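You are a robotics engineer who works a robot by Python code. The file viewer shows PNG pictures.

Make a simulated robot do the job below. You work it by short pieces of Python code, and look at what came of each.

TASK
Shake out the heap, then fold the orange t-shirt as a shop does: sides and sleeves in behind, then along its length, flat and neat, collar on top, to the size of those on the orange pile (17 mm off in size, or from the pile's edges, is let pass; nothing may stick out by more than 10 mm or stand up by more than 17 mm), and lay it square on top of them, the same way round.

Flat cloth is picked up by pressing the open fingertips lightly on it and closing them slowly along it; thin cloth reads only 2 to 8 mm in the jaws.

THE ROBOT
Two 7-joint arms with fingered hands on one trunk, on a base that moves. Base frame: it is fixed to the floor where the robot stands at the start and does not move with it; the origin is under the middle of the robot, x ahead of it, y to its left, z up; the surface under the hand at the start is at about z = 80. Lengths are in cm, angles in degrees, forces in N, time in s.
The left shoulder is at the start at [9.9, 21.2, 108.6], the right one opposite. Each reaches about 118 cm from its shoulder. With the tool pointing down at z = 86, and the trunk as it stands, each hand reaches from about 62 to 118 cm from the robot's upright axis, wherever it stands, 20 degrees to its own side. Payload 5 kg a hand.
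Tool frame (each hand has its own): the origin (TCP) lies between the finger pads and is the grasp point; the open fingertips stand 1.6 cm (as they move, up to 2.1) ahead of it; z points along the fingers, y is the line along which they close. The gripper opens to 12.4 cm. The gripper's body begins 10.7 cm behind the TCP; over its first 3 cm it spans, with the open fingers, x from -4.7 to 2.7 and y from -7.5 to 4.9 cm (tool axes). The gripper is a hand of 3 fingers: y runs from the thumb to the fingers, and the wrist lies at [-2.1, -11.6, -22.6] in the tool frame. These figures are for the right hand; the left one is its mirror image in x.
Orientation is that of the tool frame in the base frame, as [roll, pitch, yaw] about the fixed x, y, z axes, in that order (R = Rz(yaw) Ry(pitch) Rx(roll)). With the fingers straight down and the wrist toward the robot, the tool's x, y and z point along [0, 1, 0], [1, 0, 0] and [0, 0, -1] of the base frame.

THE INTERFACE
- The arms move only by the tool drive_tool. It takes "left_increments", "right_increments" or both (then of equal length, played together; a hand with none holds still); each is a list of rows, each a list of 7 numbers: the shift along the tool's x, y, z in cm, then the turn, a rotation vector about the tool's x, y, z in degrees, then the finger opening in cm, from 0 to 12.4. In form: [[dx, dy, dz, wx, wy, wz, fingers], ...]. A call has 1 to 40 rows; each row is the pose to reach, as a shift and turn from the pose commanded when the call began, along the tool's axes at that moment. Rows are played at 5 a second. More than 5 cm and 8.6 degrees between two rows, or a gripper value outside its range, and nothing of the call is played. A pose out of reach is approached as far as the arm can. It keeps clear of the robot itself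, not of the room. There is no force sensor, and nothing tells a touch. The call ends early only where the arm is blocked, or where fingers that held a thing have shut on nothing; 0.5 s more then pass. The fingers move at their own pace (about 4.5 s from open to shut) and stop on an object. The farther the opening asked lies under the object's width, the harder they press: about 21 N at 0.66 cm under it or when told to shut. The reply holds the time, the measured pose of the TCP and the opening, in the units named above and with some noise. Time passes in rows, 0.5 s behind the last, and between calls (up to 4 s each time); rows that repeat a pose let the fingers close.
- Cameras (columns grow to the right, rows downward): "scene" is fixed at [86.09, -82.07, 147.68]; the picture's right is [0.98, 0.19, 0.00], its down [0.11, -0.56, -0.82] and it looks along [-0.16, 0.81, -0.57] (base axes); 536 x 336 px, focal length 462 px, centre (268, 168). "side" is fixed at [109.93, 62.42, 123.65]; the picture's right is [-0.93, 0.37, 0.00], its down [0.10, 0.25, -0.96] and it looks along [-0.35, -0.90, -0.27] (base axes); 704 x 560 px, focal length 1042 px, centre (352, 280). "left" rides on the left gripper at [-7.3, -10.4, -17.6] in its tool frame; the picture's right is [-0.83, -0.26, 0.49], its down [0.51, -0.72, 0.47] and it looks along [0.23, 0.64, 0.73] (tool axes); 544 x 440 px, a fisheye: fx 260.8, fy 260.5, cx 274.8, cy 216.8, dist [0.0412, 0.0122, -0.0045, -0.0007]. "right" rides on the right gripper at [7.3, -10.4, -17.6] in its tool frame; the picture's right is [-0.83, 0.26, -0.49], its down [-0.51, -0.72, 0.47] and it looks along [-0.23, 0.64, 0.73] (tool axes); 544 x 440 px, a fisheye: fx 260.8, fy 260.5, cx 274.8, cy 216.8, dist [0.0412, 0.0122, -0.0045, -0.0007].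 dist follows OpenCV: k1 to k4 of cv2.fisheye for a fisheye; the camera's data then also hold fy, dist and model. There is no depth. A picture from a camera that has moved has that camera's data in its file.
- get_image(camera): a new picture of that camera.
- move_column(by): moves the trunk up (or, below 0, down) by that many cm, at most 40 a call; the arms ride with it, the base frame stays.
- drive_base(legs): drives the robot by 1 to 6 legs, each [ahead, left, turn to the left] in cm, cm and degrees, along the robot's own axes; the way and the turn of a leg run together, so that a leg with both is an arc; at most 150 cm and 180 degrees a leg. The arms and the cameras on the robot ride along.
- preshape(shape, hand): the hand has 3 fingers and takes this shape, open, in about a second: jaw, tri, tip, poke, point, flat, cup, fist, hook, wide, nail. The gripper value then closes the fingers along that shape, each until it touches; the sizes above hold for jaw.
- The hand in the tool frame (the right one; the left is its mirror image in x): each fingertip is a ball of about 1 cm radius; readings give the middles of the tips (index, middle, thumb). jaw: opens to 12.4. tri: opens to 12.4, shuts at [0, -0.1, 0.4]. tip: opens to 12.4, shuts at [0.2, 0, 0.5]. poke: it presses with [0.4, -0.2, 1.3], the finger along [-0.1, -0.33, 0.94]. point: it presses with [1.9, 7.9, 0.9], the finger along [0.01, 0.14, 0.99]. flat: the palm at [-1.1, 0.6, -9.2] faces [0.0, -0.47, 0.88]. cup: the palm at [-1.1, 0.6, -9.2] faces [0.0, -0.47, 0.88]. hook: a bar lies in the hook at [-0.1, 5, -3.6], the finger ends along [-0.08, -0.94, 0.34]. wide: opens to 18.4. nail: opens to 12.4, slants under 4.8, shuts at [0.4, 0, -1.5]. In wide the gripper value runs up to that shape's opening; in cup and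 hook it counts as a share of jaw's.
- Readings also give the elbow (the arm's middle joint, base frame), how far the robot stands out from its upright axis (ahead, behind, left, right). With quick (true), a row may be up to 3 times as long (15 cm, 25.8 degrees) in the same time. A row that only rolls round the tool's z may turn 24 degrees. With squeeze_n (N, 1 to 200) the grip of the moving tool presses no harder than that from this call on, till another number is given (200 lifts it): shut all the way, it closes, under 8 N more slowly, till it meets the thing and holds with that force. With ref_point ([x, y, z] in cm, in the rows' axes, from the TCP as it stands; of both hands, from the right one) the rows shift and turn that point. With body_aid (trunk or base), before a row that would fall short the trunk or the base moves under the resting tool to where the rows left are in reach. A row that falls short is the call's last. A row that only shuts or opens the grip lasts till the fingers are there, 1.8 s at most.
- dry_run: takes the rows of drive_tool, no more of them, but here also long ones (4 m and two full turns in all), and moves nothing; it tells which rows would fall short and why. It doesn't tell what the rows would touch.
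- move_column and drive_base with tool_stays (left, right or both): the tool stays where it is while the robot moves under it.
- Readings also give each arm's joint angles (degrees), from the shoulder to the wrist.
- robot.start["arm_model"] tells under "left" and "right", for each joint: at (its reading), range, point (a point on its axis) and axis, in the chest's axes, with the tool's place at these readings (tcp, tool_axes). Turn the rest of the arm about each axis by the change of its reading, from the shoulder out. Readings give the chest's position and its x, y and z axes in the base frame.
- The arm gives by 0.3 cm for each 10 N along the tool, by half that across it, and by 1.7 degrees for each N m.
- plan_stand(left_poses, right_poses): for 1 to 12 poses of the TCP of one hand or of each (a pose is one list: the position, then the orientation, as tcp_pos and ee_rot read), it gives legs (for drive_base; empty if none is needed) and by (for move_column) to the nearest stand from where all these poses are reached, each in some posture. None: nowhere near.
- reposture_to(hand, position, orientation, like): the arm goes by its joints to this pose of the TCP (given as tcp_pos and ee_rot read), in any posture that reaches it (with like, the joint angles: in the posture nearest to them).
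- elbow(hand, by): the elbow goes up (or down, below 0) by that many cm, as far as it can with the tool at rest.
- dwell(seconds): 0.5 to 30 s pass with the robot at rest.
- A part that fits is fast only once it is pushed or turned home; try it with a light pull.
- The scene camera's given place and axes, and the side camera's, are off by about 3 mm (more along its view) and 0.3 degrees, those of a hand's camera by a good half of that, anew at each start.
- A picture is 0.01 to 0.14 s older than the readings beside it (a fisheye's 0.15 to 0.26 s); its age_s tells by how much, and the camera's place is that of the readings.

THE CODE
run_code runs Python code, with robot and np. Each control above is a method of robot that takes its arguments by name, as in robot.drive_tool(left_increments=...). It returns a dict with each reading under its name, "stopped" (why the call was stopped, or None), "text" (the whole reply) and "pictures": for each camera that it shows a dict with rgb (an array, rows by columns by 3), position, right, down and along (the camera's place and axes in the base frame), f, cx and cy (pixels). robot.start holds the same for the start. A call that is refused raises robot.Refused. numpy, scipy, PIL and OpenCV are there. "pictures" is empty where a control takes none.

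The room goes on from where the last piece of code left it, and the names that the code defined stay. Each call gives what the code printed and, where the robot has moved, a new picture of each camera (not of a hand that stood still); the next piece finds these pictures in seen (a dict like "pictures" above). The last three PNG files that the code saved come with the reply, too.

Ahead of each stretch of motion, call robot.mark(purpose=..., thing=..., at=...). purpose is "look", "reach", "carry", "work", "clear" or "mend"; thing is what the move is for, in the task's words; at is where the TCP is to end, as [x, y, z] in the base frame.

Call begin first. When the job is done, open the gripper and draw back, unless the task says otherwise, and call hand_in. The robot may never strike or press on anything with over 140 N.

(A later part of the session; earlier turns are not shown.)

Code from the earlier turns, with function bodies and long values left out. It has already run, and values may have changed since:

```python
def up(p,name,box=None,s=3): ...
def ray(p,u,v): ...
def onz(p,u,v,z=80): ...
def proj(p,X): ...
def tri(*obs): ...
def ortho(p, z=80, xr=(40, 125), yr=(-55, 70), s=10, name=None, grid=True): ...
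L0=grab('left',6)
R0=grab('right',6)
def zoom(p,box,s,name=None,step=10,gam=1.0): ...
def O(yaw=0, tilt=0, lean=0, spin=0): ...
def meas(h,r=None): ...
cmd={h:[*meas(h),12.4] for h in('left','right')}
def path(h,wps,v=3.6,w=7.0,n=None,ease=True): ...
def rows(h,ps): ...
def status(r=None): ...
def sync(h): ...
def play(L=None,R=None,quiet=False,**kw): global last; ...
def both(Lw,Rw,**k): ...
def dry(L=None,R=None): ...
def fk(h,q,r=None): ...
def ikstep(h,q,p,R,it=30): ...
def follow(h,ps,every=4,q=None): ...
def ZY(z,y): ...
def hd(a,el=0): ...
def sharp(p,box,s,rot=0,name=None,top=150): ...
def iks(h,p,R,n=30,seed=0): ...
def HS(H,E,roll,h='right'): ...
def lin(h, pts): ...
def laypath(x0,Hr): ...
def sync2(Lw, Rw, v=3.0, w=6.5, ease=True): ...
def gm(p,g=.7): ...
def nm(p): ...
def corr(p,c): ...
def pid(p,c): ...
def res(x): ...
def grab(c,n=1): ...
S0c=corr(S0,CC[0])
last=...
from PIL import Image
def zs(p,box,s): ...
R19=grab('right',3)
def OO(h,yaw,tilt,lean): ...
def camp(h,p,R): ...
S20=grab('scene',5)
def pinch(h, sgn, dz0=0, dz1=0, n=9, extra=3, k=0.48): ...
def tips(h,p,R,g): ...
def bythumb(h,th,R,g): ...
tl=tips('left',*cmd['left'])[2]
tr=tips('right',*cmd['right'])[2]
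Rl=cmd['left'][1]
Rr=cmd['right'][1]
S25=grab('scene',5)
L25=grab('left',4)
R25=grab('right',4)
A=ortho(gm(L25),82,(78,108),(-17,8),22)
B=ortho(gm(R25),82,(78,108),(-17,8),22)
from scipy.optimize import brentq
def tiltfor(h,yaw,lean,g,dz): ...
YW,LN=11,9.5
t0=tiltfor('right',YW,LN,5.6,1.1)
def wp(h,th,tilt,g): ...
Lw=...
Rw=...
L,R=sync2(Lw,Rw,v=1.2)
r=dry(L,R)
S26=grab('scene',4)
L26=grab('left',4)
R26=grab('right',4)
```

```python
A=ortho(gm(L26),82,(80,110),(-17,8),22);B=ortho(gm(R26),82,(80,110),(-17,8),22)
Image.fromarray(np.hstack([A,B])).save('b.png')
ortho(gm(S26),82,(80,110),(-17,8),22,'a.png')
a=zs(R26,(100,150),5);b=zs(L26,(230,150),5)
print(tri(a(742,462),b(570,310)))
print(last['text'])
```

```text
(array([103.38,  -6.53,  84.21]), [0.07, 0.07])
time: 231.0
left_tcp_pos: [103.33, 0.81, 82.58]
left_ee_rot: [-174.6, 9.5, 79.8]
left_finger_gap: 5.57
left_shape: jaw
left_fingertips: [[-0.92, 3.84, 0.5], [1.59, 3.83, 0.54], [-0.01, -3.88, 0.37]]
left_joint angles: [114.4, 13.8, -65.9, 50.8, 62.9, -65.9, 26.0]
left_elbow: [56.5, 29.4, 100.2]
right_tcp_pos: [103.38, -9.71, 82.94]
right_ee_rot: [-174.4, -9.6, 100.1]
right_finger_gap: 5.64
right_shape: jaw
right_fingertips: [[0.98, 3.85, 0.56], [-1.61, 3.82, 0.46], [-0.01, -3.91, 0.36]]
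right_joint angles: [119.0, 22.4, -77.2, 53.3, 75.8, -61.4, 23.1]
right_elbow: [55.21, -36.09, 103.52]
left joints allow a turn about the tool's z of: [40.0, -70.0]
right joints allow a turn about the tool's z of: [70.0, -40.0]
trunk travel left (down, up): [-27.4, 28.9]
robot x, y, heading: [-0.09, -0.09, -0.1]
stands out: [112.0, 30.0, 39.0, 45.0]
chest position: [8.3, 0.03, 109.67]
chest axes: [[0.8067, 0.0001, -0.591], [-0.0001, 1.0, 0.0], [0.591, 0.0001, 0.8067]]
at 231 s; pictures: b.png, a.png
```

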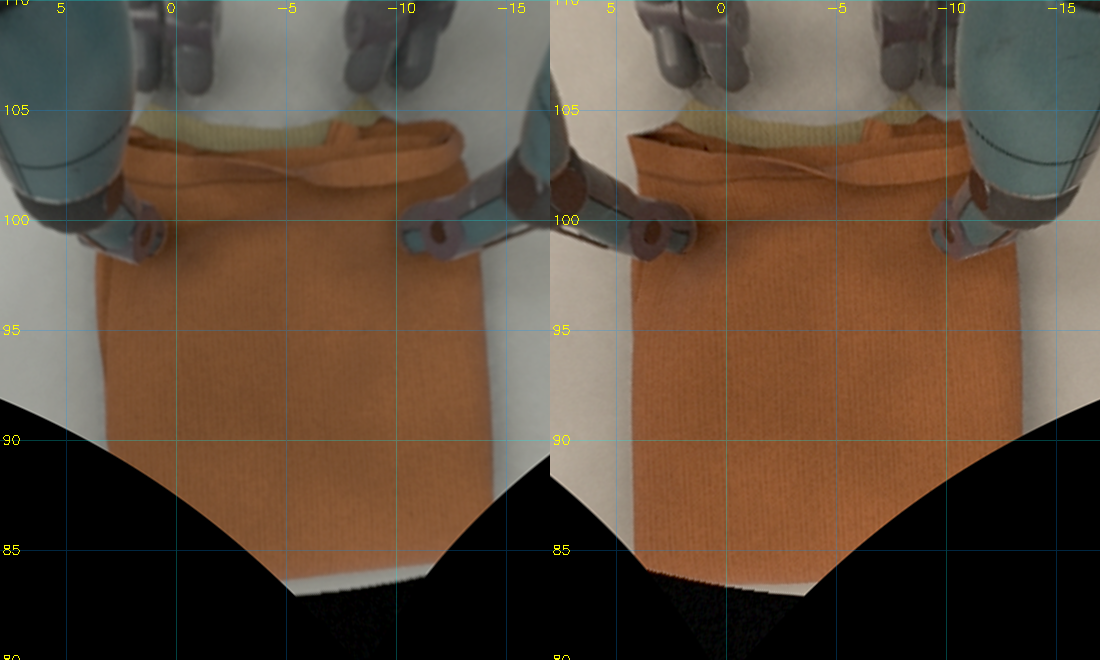

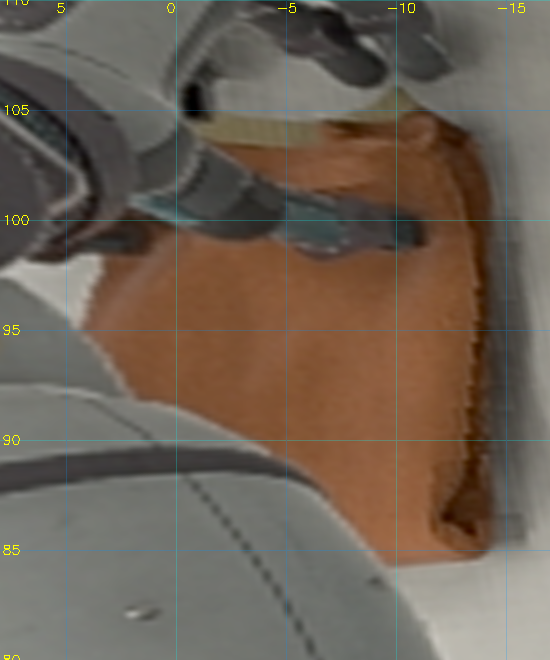

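```python
a=zs(R19,(265,5),7);b=zs(S0c,(315,95),10)
for n,o in dict(tip1=(a(178,133),b(63,315)),tip2=(a(338,56),b(142,157)),t2nd=(a(150,208),b(68,378)),t3rd=(a(78,260),b(35,442)),
   pr1=(a(600,408),b(465,348)),pr2=(a(908,688),b(815,398)),pr3=(a(945,548),b(852,240)),pr4=(a(678,308),b(520,197))).items(): print(n,*tri(*o))
ims=[ortho(gm(p),87,(75,107),(16,44),17) for p in (S20,R19,R0,L0)]
Image.fromarray(np.vstack([np.hstack(ims[:2]),np.hstack(ims[2:])])).save('a.png')
```

```text
tip1 [79.54 26.19 86.37] [0.14, 0.14]
tip2 [80.87 36.55 85.95] [0.1, 0.1]
t2nd [79.87 25.63 84.79] [0.1, 0.1]
t3rd [79.29 23.61 83.91] [0.07, 0.07]
pr1 [90.25 27.76 85.81] [0.13, 0.13]
pr2 [99.35 26.21 86.07] [0.02, 0.02]
pr3 [100.69  35.15  86.  ] [0.06, 0.06]
pr4 [91.61 37.02 85.55] [0.06, 0.06]
at 231 s; pictures: a.png
```

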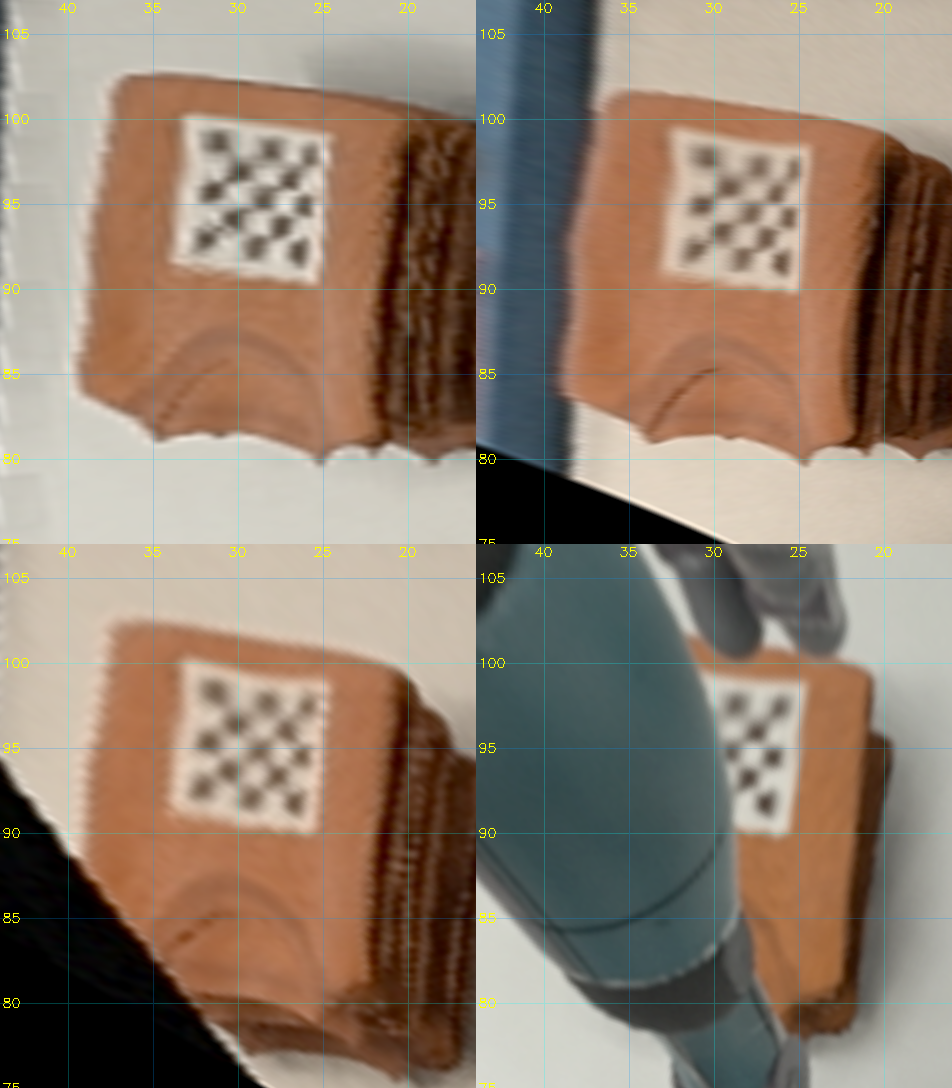

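```python
robot.mark(purpose='work',thing='orange t-shirt: pinch all layers at the collar end',at=[101.8,-10,82.6])
TH={'left':np.array([99.5,1.5,82.38]),'right':np.array([99.5,-10.4,82.73])}
def sweep(h,gs,dz=1.1):
    return [wp(h,TH[h],tiltfor(h,YW,LN,max(g,1.0),dz),g) for g in gs]
gs=[5.6,5.3,4.9,4.5,4.1,3.7,3.3,2.9,2.6]
play(sweep('left',gs),sweep('right',gs))
S27=grab('scene',4);L27=grab('left',4); R27=grab('right',4)
sharp(R27,(100,150,320,370),5,name='a.png',top=170)
sharp(L27,(230,150,450,370),5,name='b.png',top=170)
sharp(S27,(375,195,465,275),11,name='c.png',top=170)
```

```text
TEXT ["left joints allow a turn about the tool's z of: [40.0, -60.0]", "right joints allow a turn about the tool's z of: [70.0, -50.0]"]
left [101.78   1.14  82.38] [-170.8, 9.5, 80.4] gap 2.53 err [-0.11  0.04  0.01] 0.2 J [114.5, 13.8, -65.7, 50.8, 64.3, -69.8, 25.8] elb [56.51, 29.4, 100.39]
right [101.87  -9.99  82.76] [-171.1, -9.3, 99.3] gap 2.51 err [-0.02  0.01  0.04] 0.3 J [119.6, 22.8, -78.4, 54.0, 77.5, -64.2, 23.7] elb [55.21, -36.38, 104.02]
t 233.4 stopped None
at 234 s; pictures: scene, right, left, side, a.png, b.png, c.png
```

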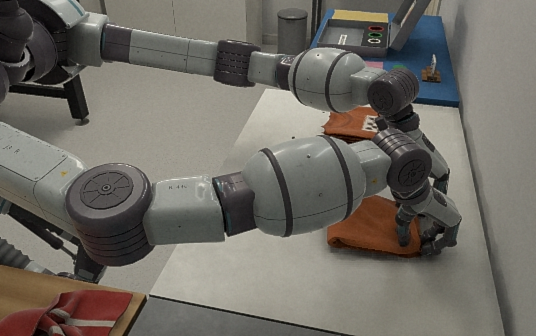

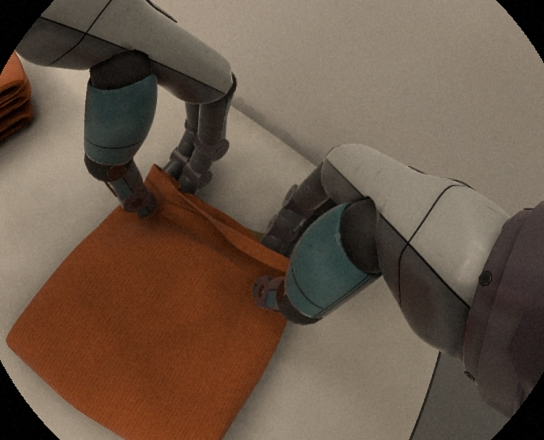

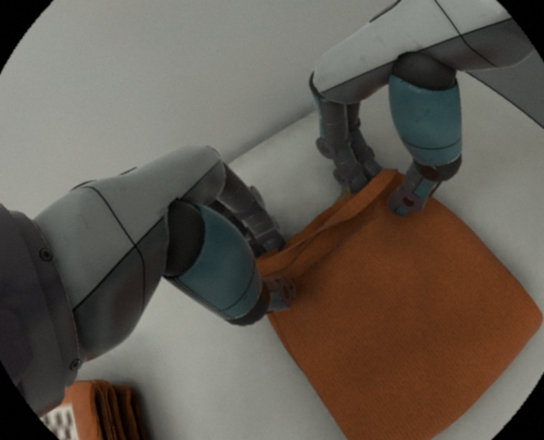

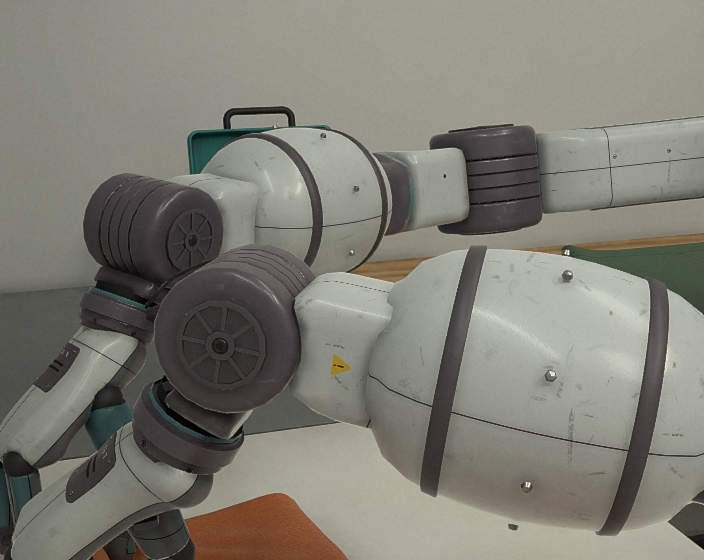

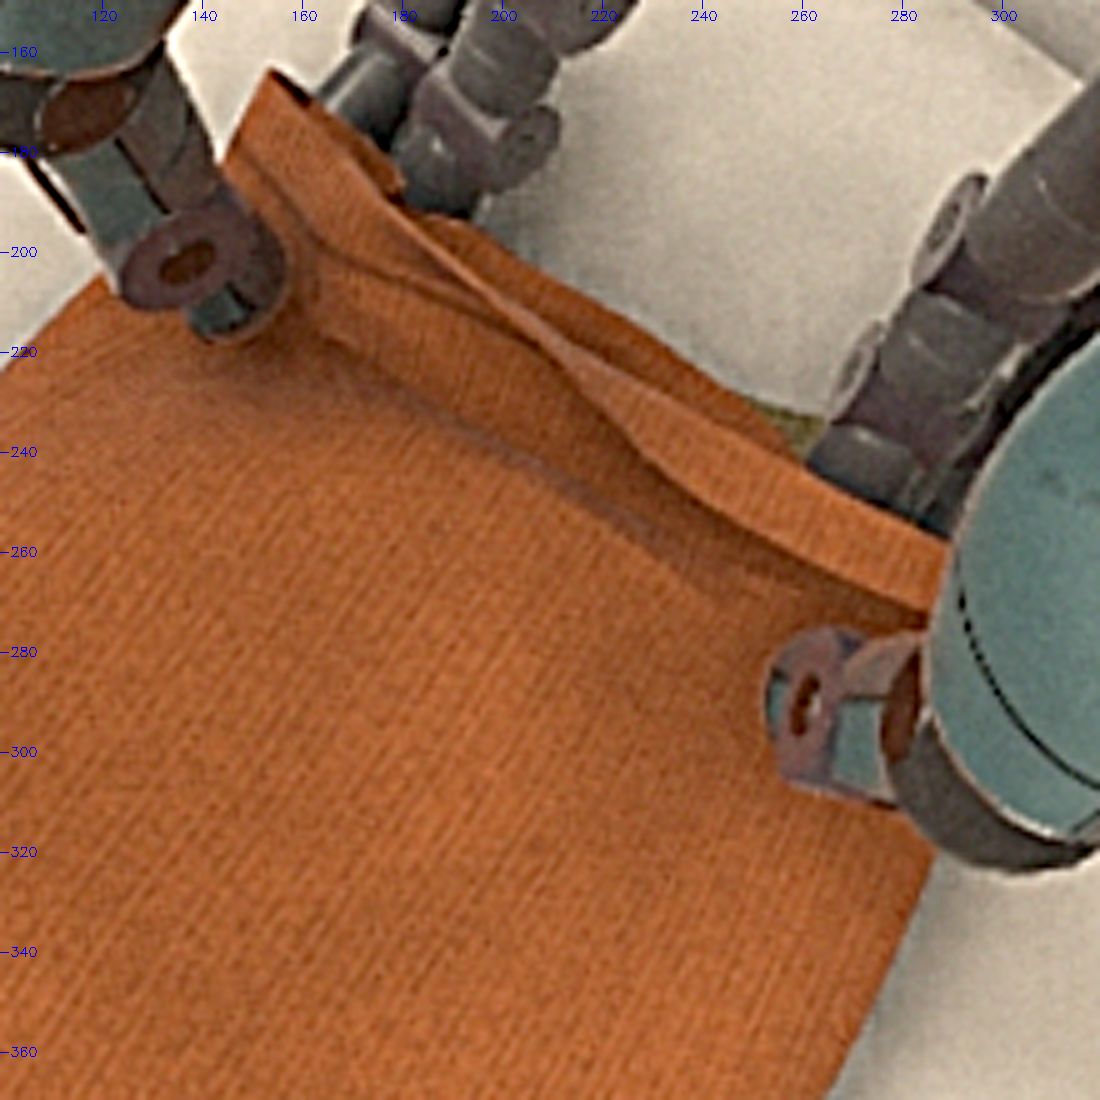

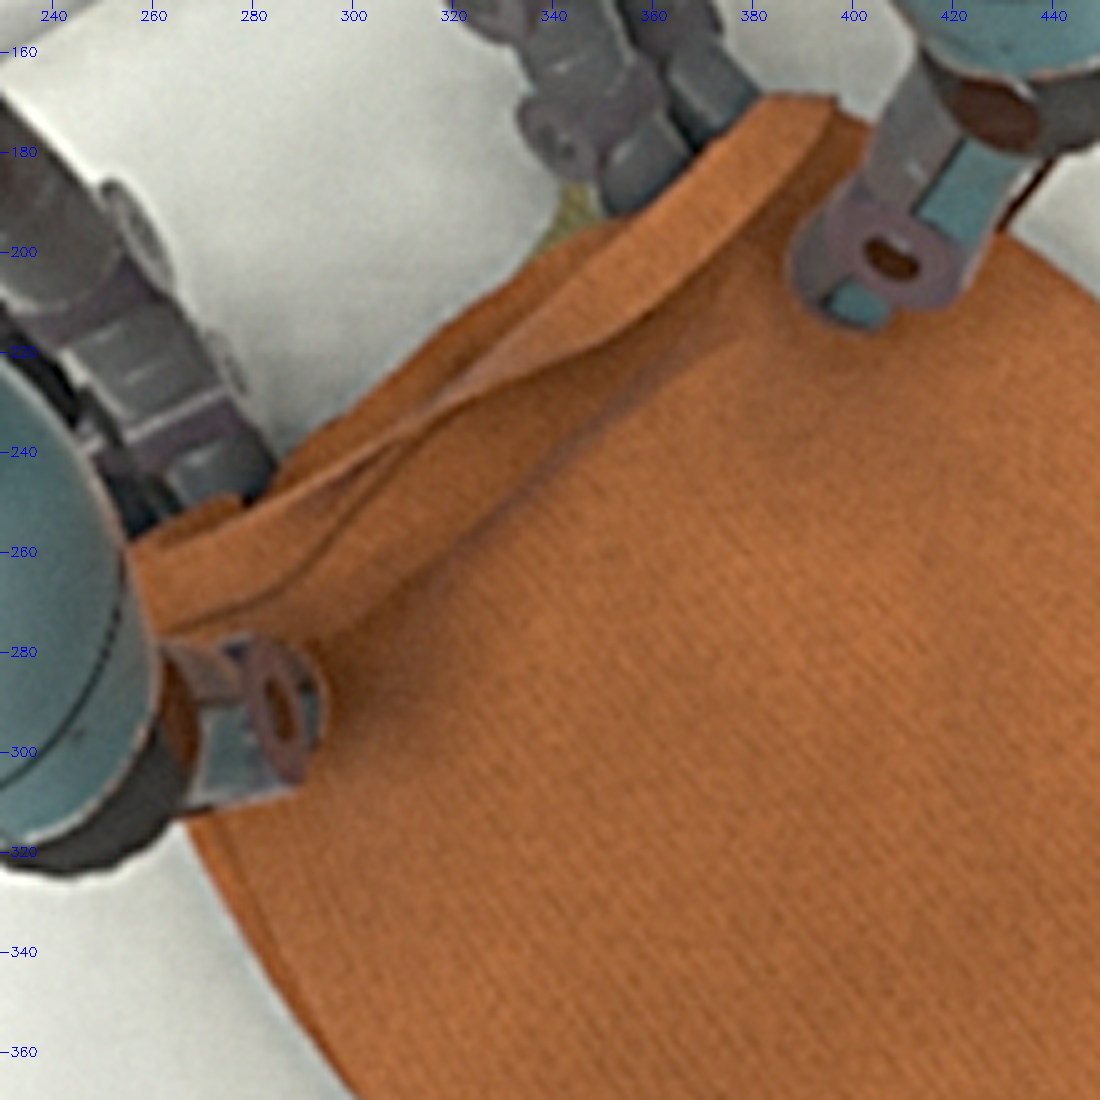

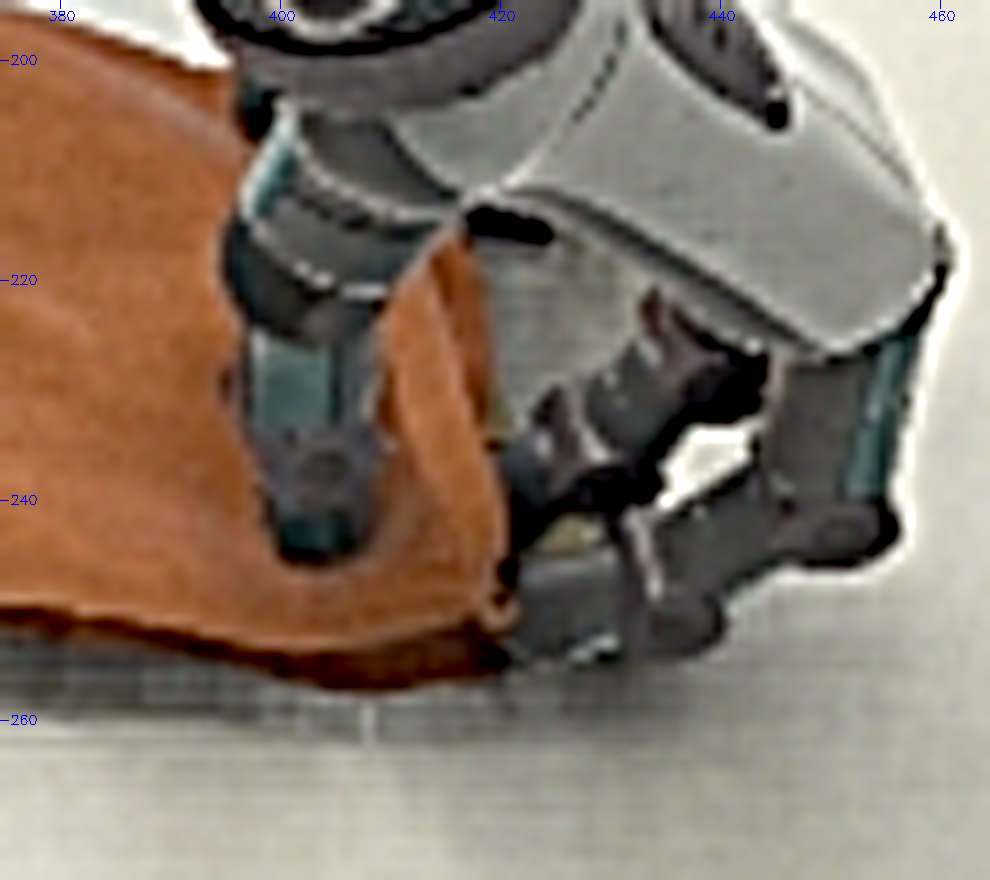

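```python
TH['right'][2]-=0.12;TH['left'][2]-=0.05
gs=[2.6,2.2,1.8,1.4,1.0,.6,.3,0,0,0,0]
Ls=sweep('left',gs);Rs=sweep('right',gs,1.2)
# with cloth between the pads the thumb stops short; keep it where it is
play(Ls,Rs)
print(last['left_fingertips'],last['right_fingertips'])
S27=grab('scene',4);L27=grab('left',4); R27=grab('right',4)
sharp(R27,(100,130,320,350),5,name='a.png',top=170)
sharp(L27,(230,130,450,350),5,name='b.png',top=170)
sharp(S27,(375,195,465,275),11,name='c.png',top=170)
```

```text
TEXT ["left joints allow a turn about the tool's z of: [40.0, -60.0]", "right joints allow a turn about the tool's z of: [60.0, -40.0]"]
left [100.6    1.39  82.55] [-166.0, 9.0, 81.2] gap 1.1 err [-0.05  0.05  0.13] 0.2 J [115.4, 12.5, -65.5, 48.2, 66.1, -74.3, 24.6] elb [56.81, 28.29, 101.09]
right [100.7  -10.24  82.73] [-164.3, -9.3, 98.4] gap 0.99 err [ 0.05 -0.    0.07] 0.3 J [120.4, 20.1, -77.9, 48.6, 80.5, -70.8, 20.7] elb [55.9, -34.32, 104.61]
t 236.7 stopped None
[[-0.8, 1.51, 0.42], [1.53, 1.37, 0.43], [-0.16, -1.02, 0.21]] [[0.79, 1.24, 0.38], [-1.53, 1.34, 0.4], [0.09, -0.82, 0.14]]
at 237 s; pictures: scene, right, left, side, a.png, b.png, c.png
```

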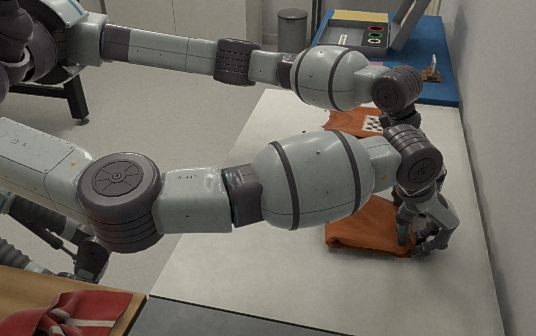

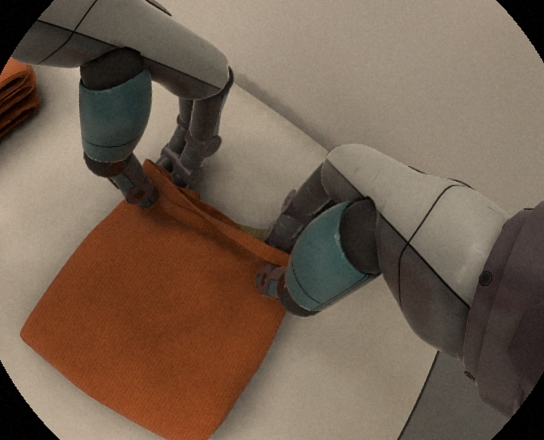

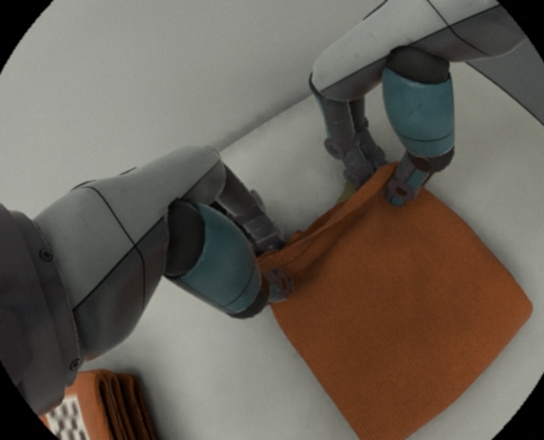

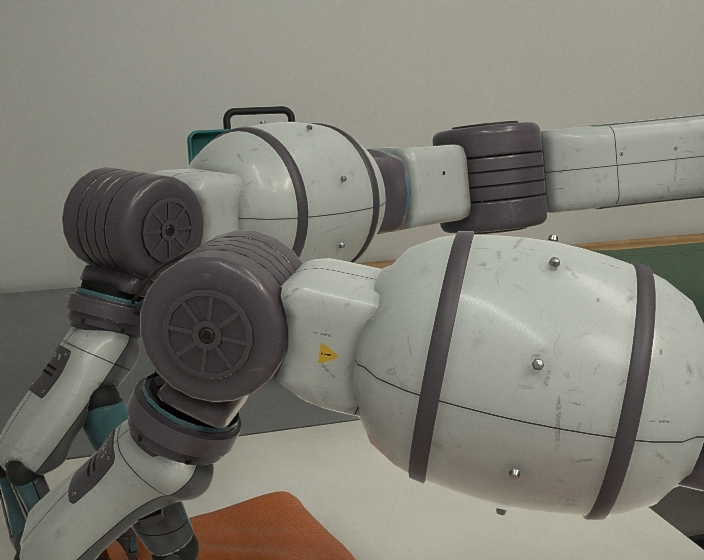

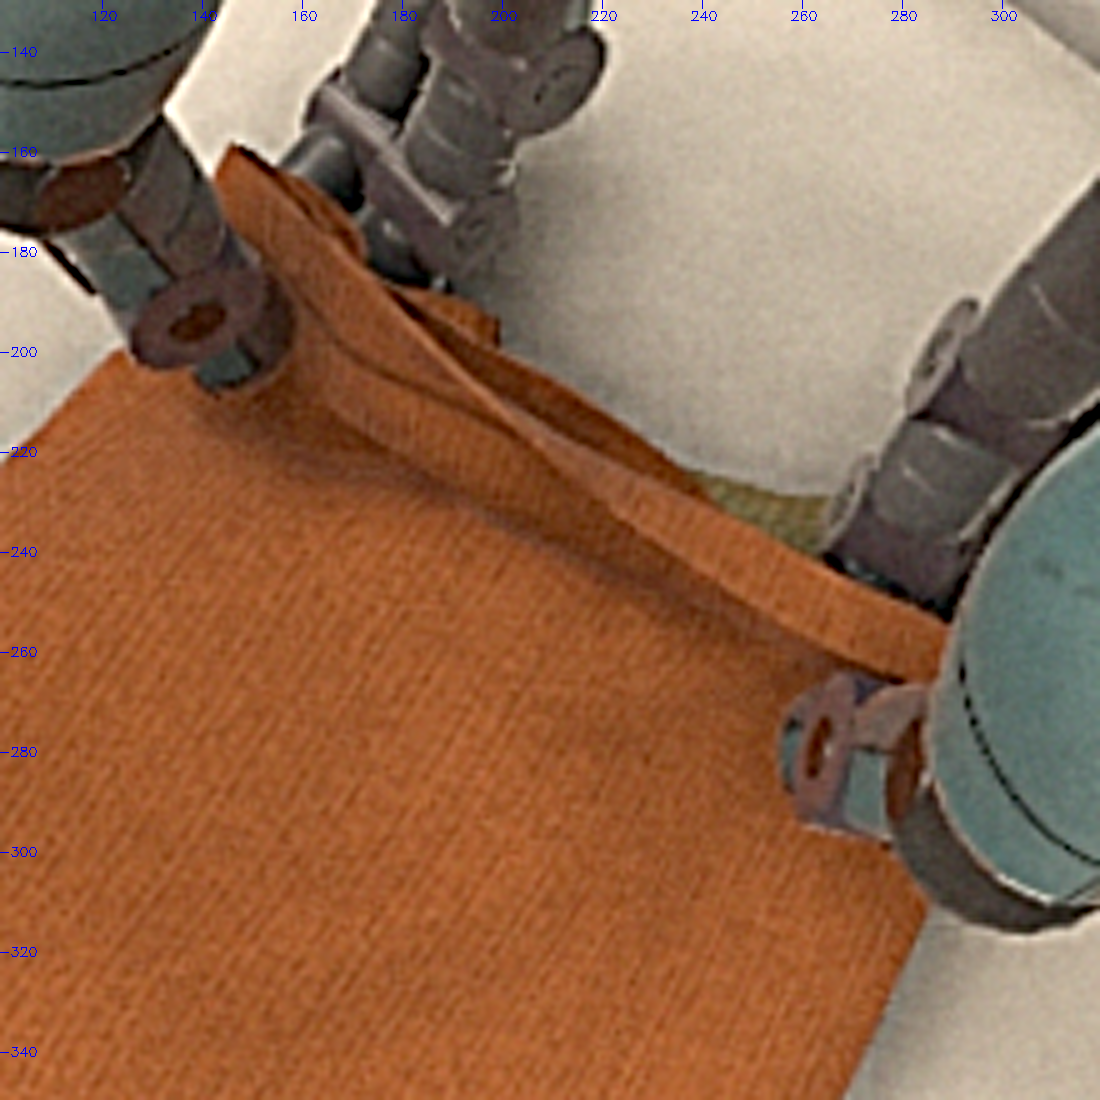

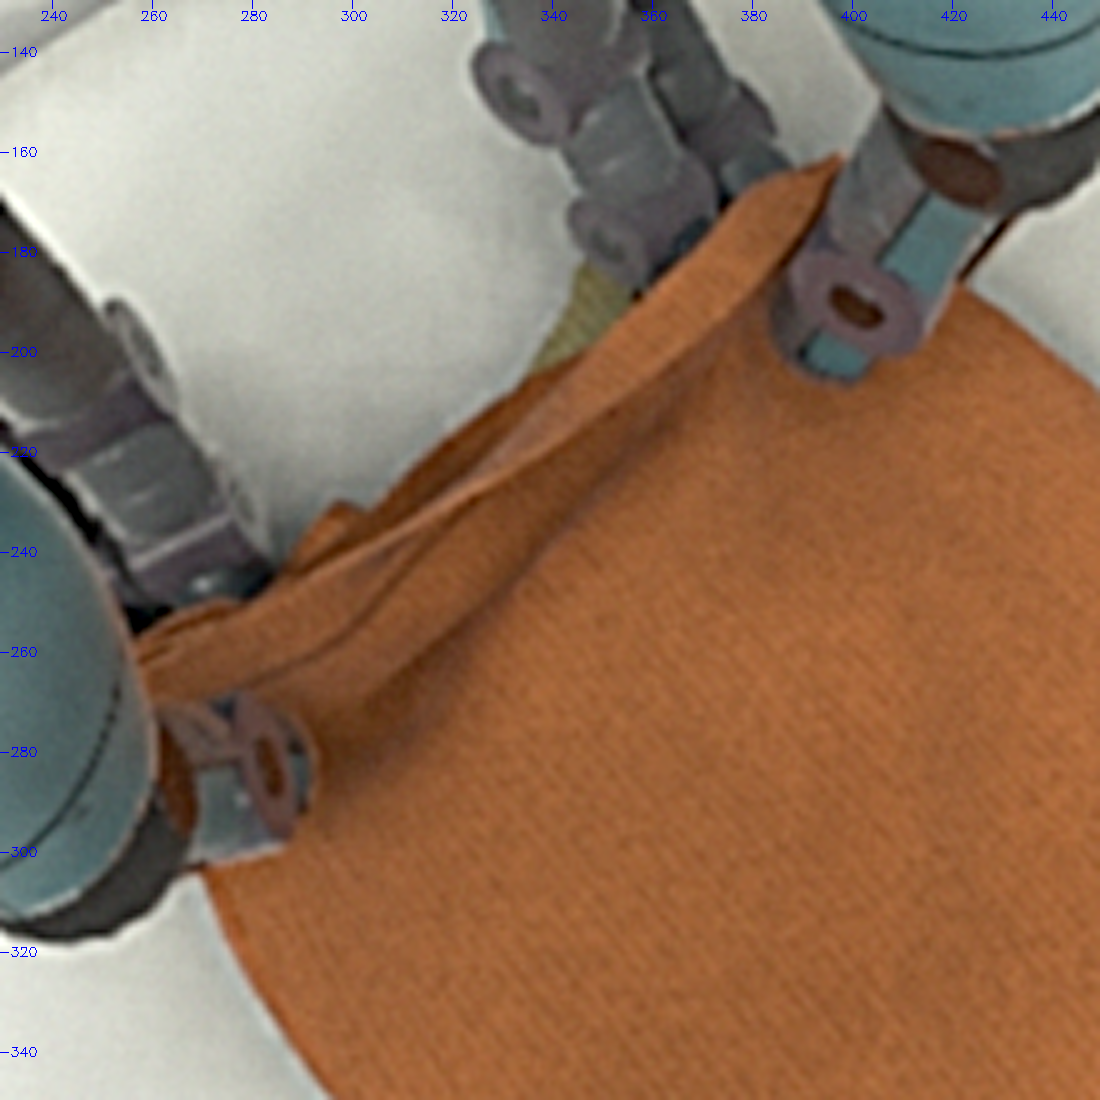

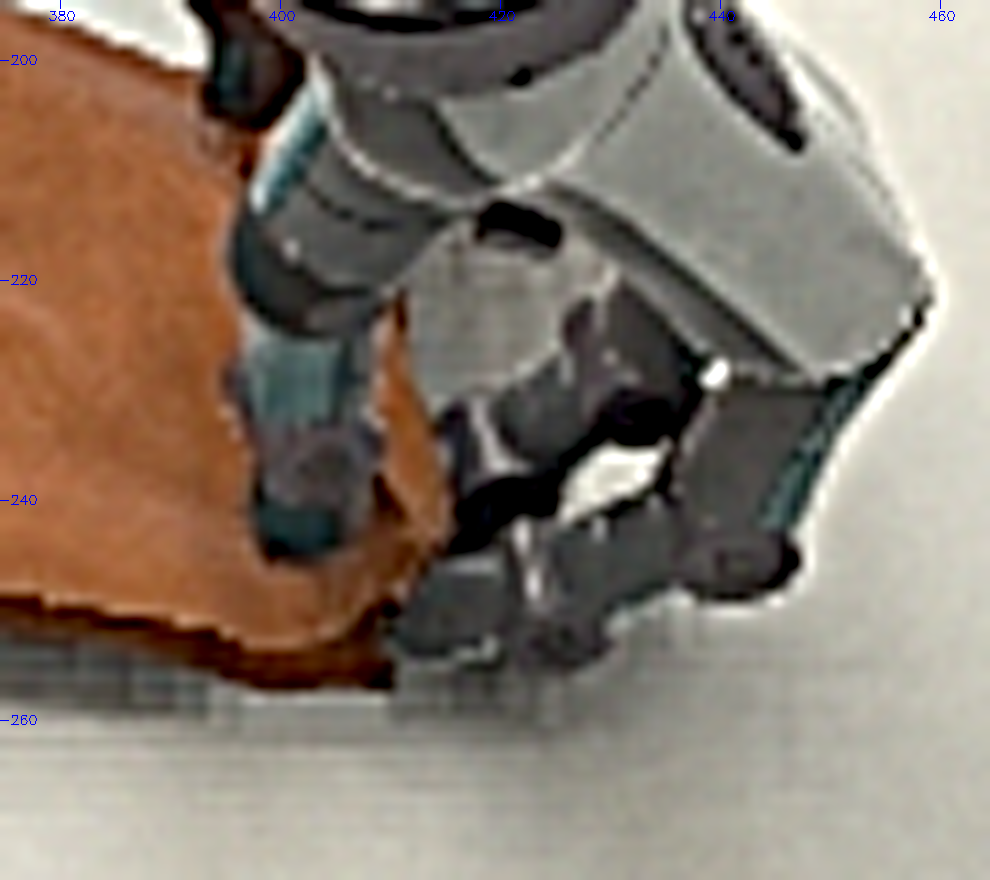

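```python
robot.mark(purpose='carry',thing='folded orange t-shirt',at=[100,-10.2,87])
L=lin('left',[(cmd['left'][0]+[-0.05,0,1.2],None,None,3),(cmd['left'][0]+[-0.6,0,4.5],None,None,4)]);R=lin('right',[(cmd['right'][0]+[-0.05,0,1.2],None,None,3),(cmd['right'][0]+[-0.6,0,4.5],None,None,4)])
play(L,R)
S28=grab('scene',5);L28=grab('left',4); R28=grab('right',4)
sharp(R28,(100,130,320,350),5,name='a.png',top=170)
sharp(L28,(230,130,450,350),5,name='b.png',top=170)
sharp(S28,(315,180,465,275),8,name='c.png',top=150)
```

```text
TEXT ["left joints allow a turn about the tool's z of: [50.0, -60.0]", "right joints allow a turn about the tool's z of: [60.0, -40.0]"]
left [99.96  1.36 86.94] [-166.0, 8.9, 81.1] gap 0.74 err [-0.09  0.02  0.02] 0.4 J [118.0, 13.4, -65.7, 50.4, 67.4, -77.1, 26.1] elb [56.92, 29.09, 103.3]
right [100.03 -10.24  87.18] [-163.9, -9.1, 98.4] gap 0.99 err [-0.02 -0.    0.02] 0.1 J [122.6, 20.6, -76.7, 50.2, 80.6, -74.5, 21.7] elb [55.9, -34.8, 106.61]
t 238.6 stopped None
at 240 s; pictures: scene, right, left, side, a.png, b.png, c.png
```

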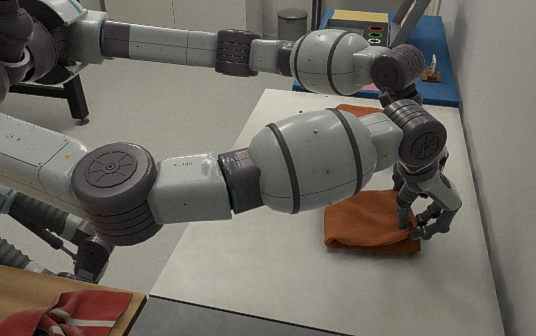

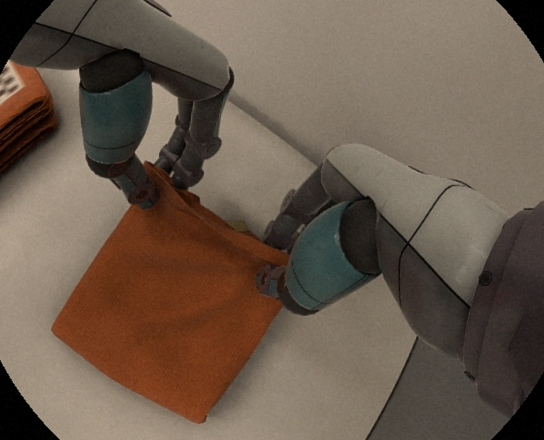

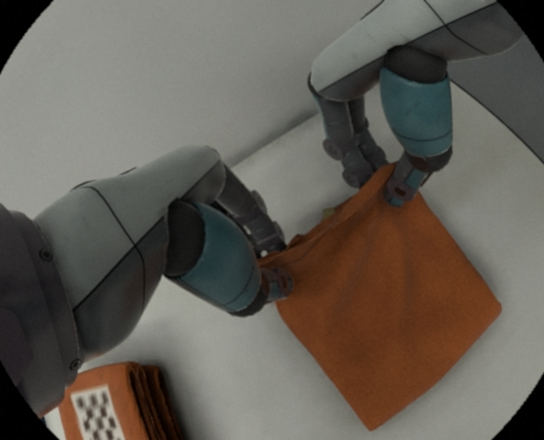

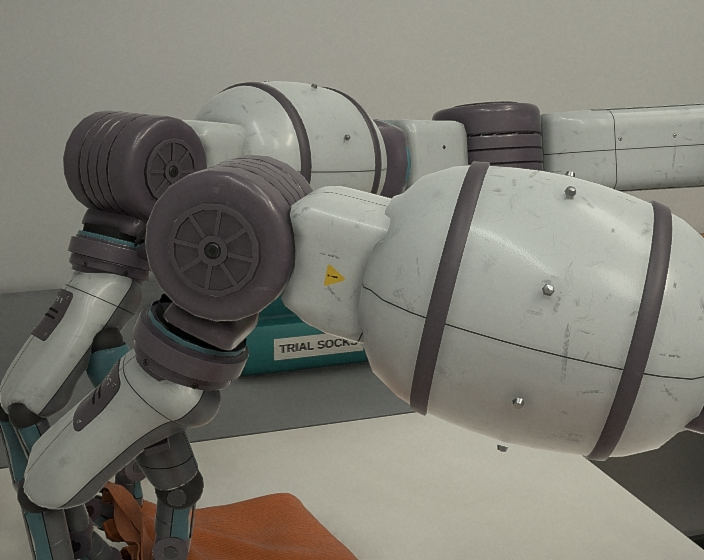

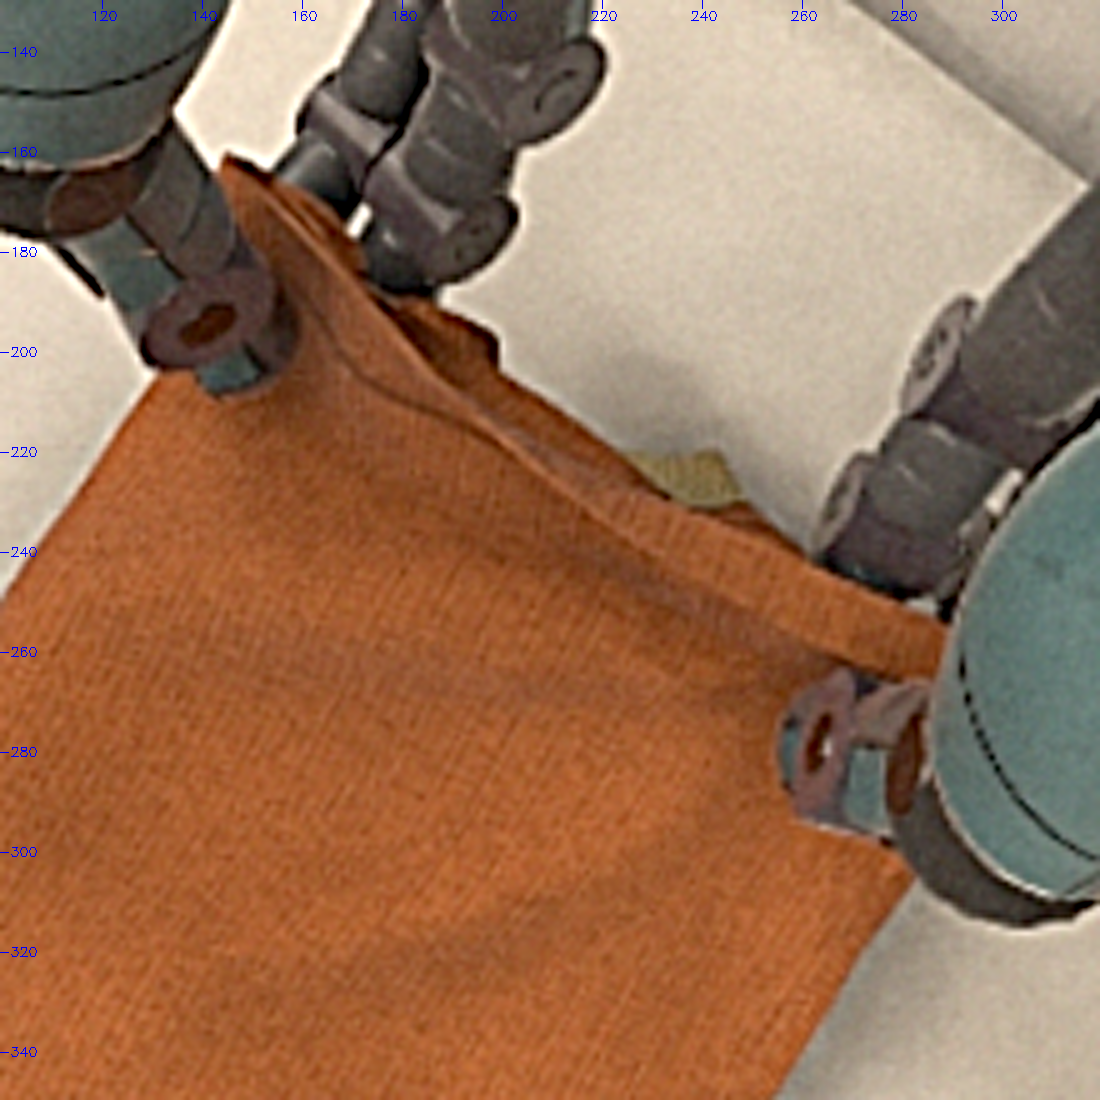

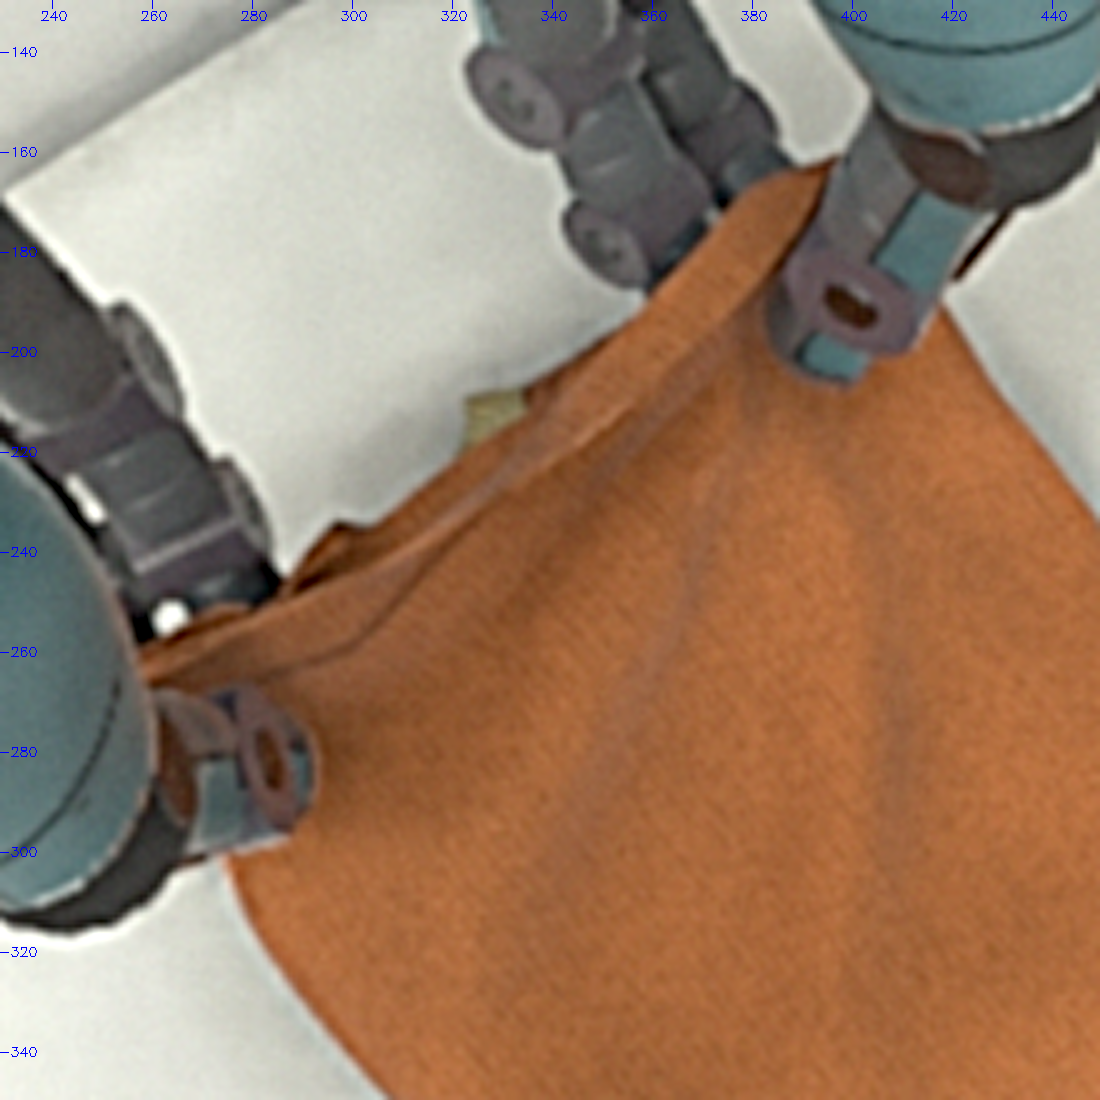

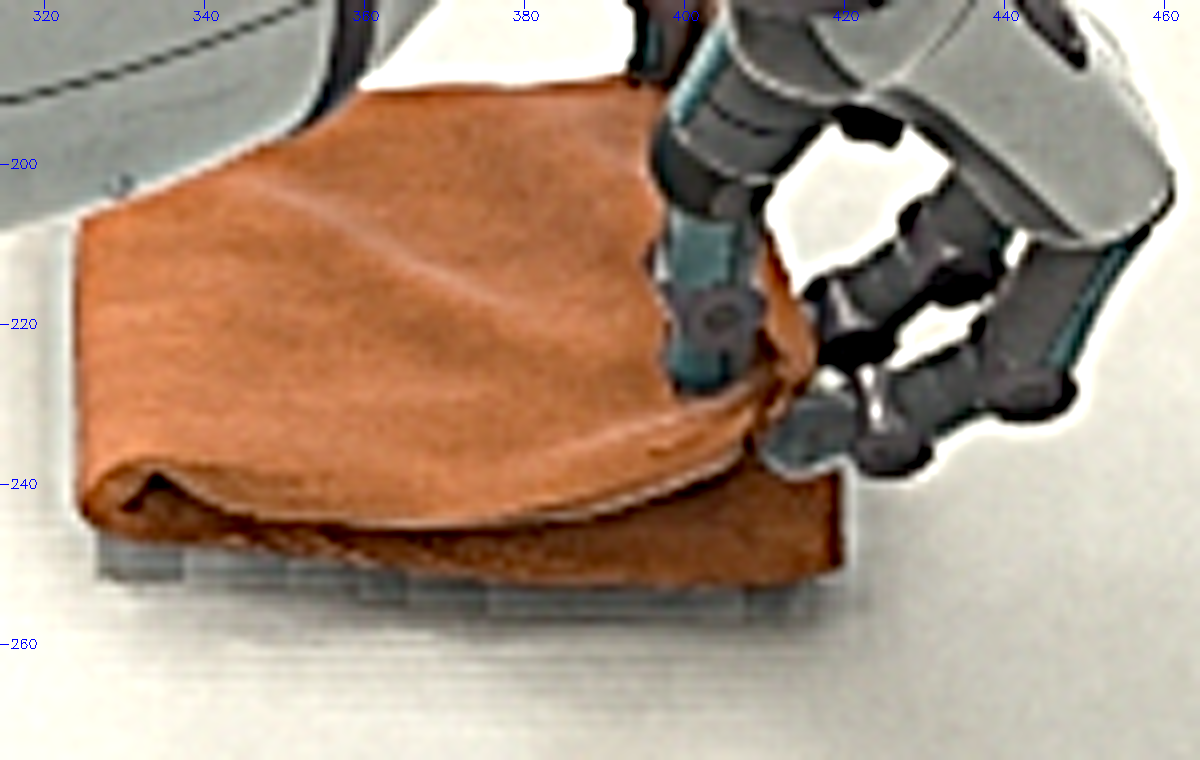

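```python
a=zs(R28,(100,130),5);b=zs(L28,(230,130),5);c=zs(S28,(315,180),8)
print('right tip',tri(a(720,452),b(465,398)))
print('right shoulder',onz(*c(842,568),81),onz(*c(842,568),82))
A=ortho(gm(L28),82,(78,108),(-17,8),22);B=ortho(gm(R28),82,(78,108),(-17,8),22)
Image.fromarray(np.hstack([A,B])).save('b.png')
D28=grab('side',4);sharp(D28,(40,440,380,560),3,name='a.png',top=170)
```

```text
right tip (array([102.99,  -5.45,  84.49]), [0.01, 0.01])
right shoulder [103.54 -10.91  81.  ] [103.27 -11.99  82.  ]
at 244 s; pictures: b.png, a.png
```

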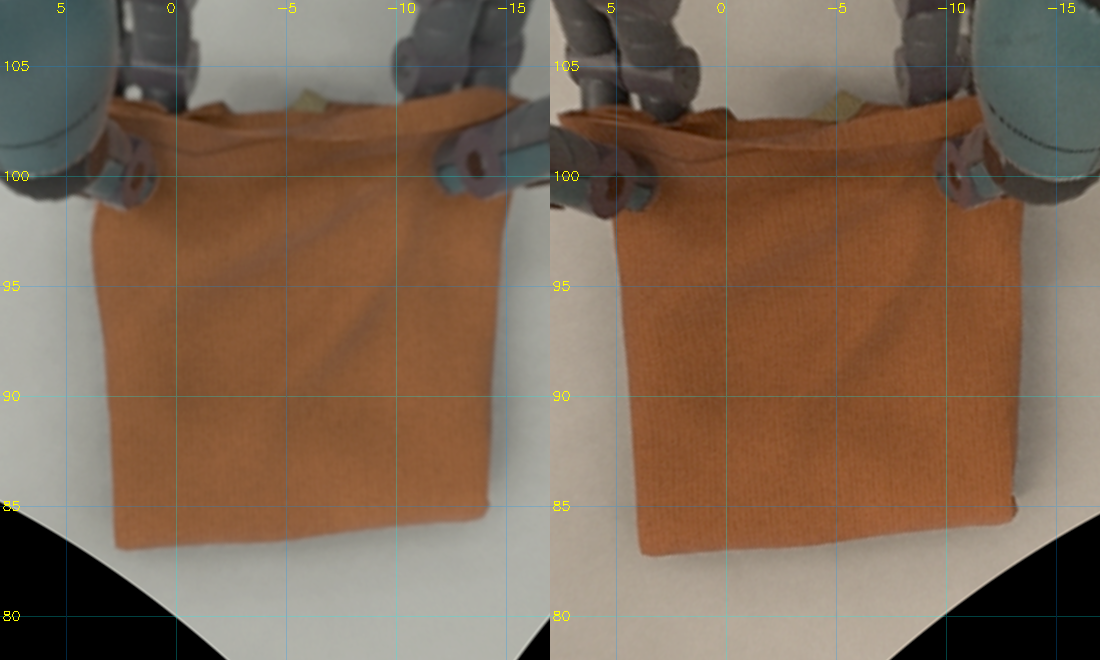

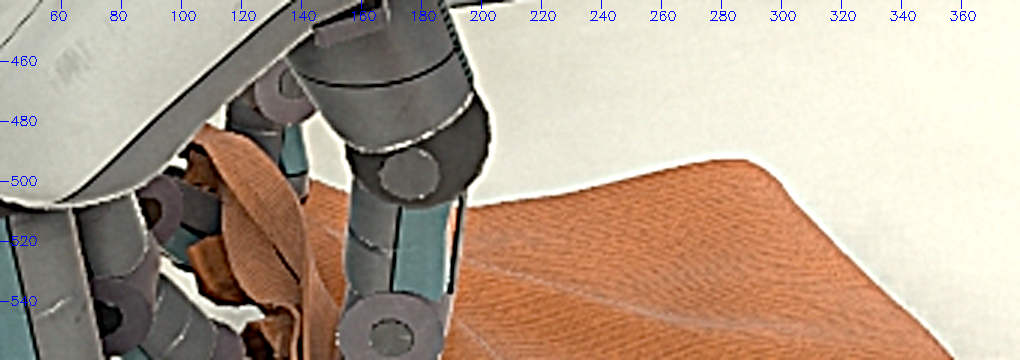

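```python
robot.mark(purpose='mend',thing='folded orange t-shirt: set the collar end down again',at=[103,0.9,82.4])
TH['left']=np.array([99.8,1.3,82.36])
pL=wp('left',TH['left'],tiltfor('left',YW,LN,1.0,1.1),0)
pR=bythumb('right',(98.3,-10.5,85.0),cmd['right'][1],0)
L=lin('left',[(pL[0]+[0,0,1.2],pL[1],0,4),(*pL,3)]);R=lin('right',[(*pR,7)])
L+=sweep('left',[.6,1.2,1.7,2.2,2.7,3.2,3.7,4.2,4.6,4.6])
play(L,R)
S29=grab('scene',5);L29=grab('left',4); R29=grab('right',4)
A=ortho(gm(L29),82,(80,110),(-17,8),22);B=ortho(gm(R29),82,(80,110),(-17,8),22)
Image.fromarray(np.hstack([A,B])).save('b.png')
sharp(R29,(90,130,310,350),5,name='a.png',top=170)
sharp(S29,(315,180,465,275),8,name='c.png',top=150)
```

```text
TEXT ["left joints allow a turn about the tool's z of: [40.0, -50.0]", "right joints allow a turn about the tool's z of: [70.0, -50.0]"]
left [103.12   0.74  82.51] [-173.7, 9.3, 79.9] gap 5.04 err [-0.05  0.03  0.16] 0.2 J [114.8, 13.5, -66.6, 50.1, 63.8, -66.5, 25.8] elb [56.59, 29.1, 100.59]
right [ 99.44 -10.37  85.07] [-163.8, -9.1, 98.4] gap 0.99 err [-0.01 -0.03  0.02] 0.2 J [121.7, 21.9, -78.3, 52.3, 81.1, -72.7, 22.8] elb [55.5, -35.68, 105.72]
t 248.2 stopped None
at 248 s; pictures: scene, right, left, side, b.png, a.png, c.png
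```

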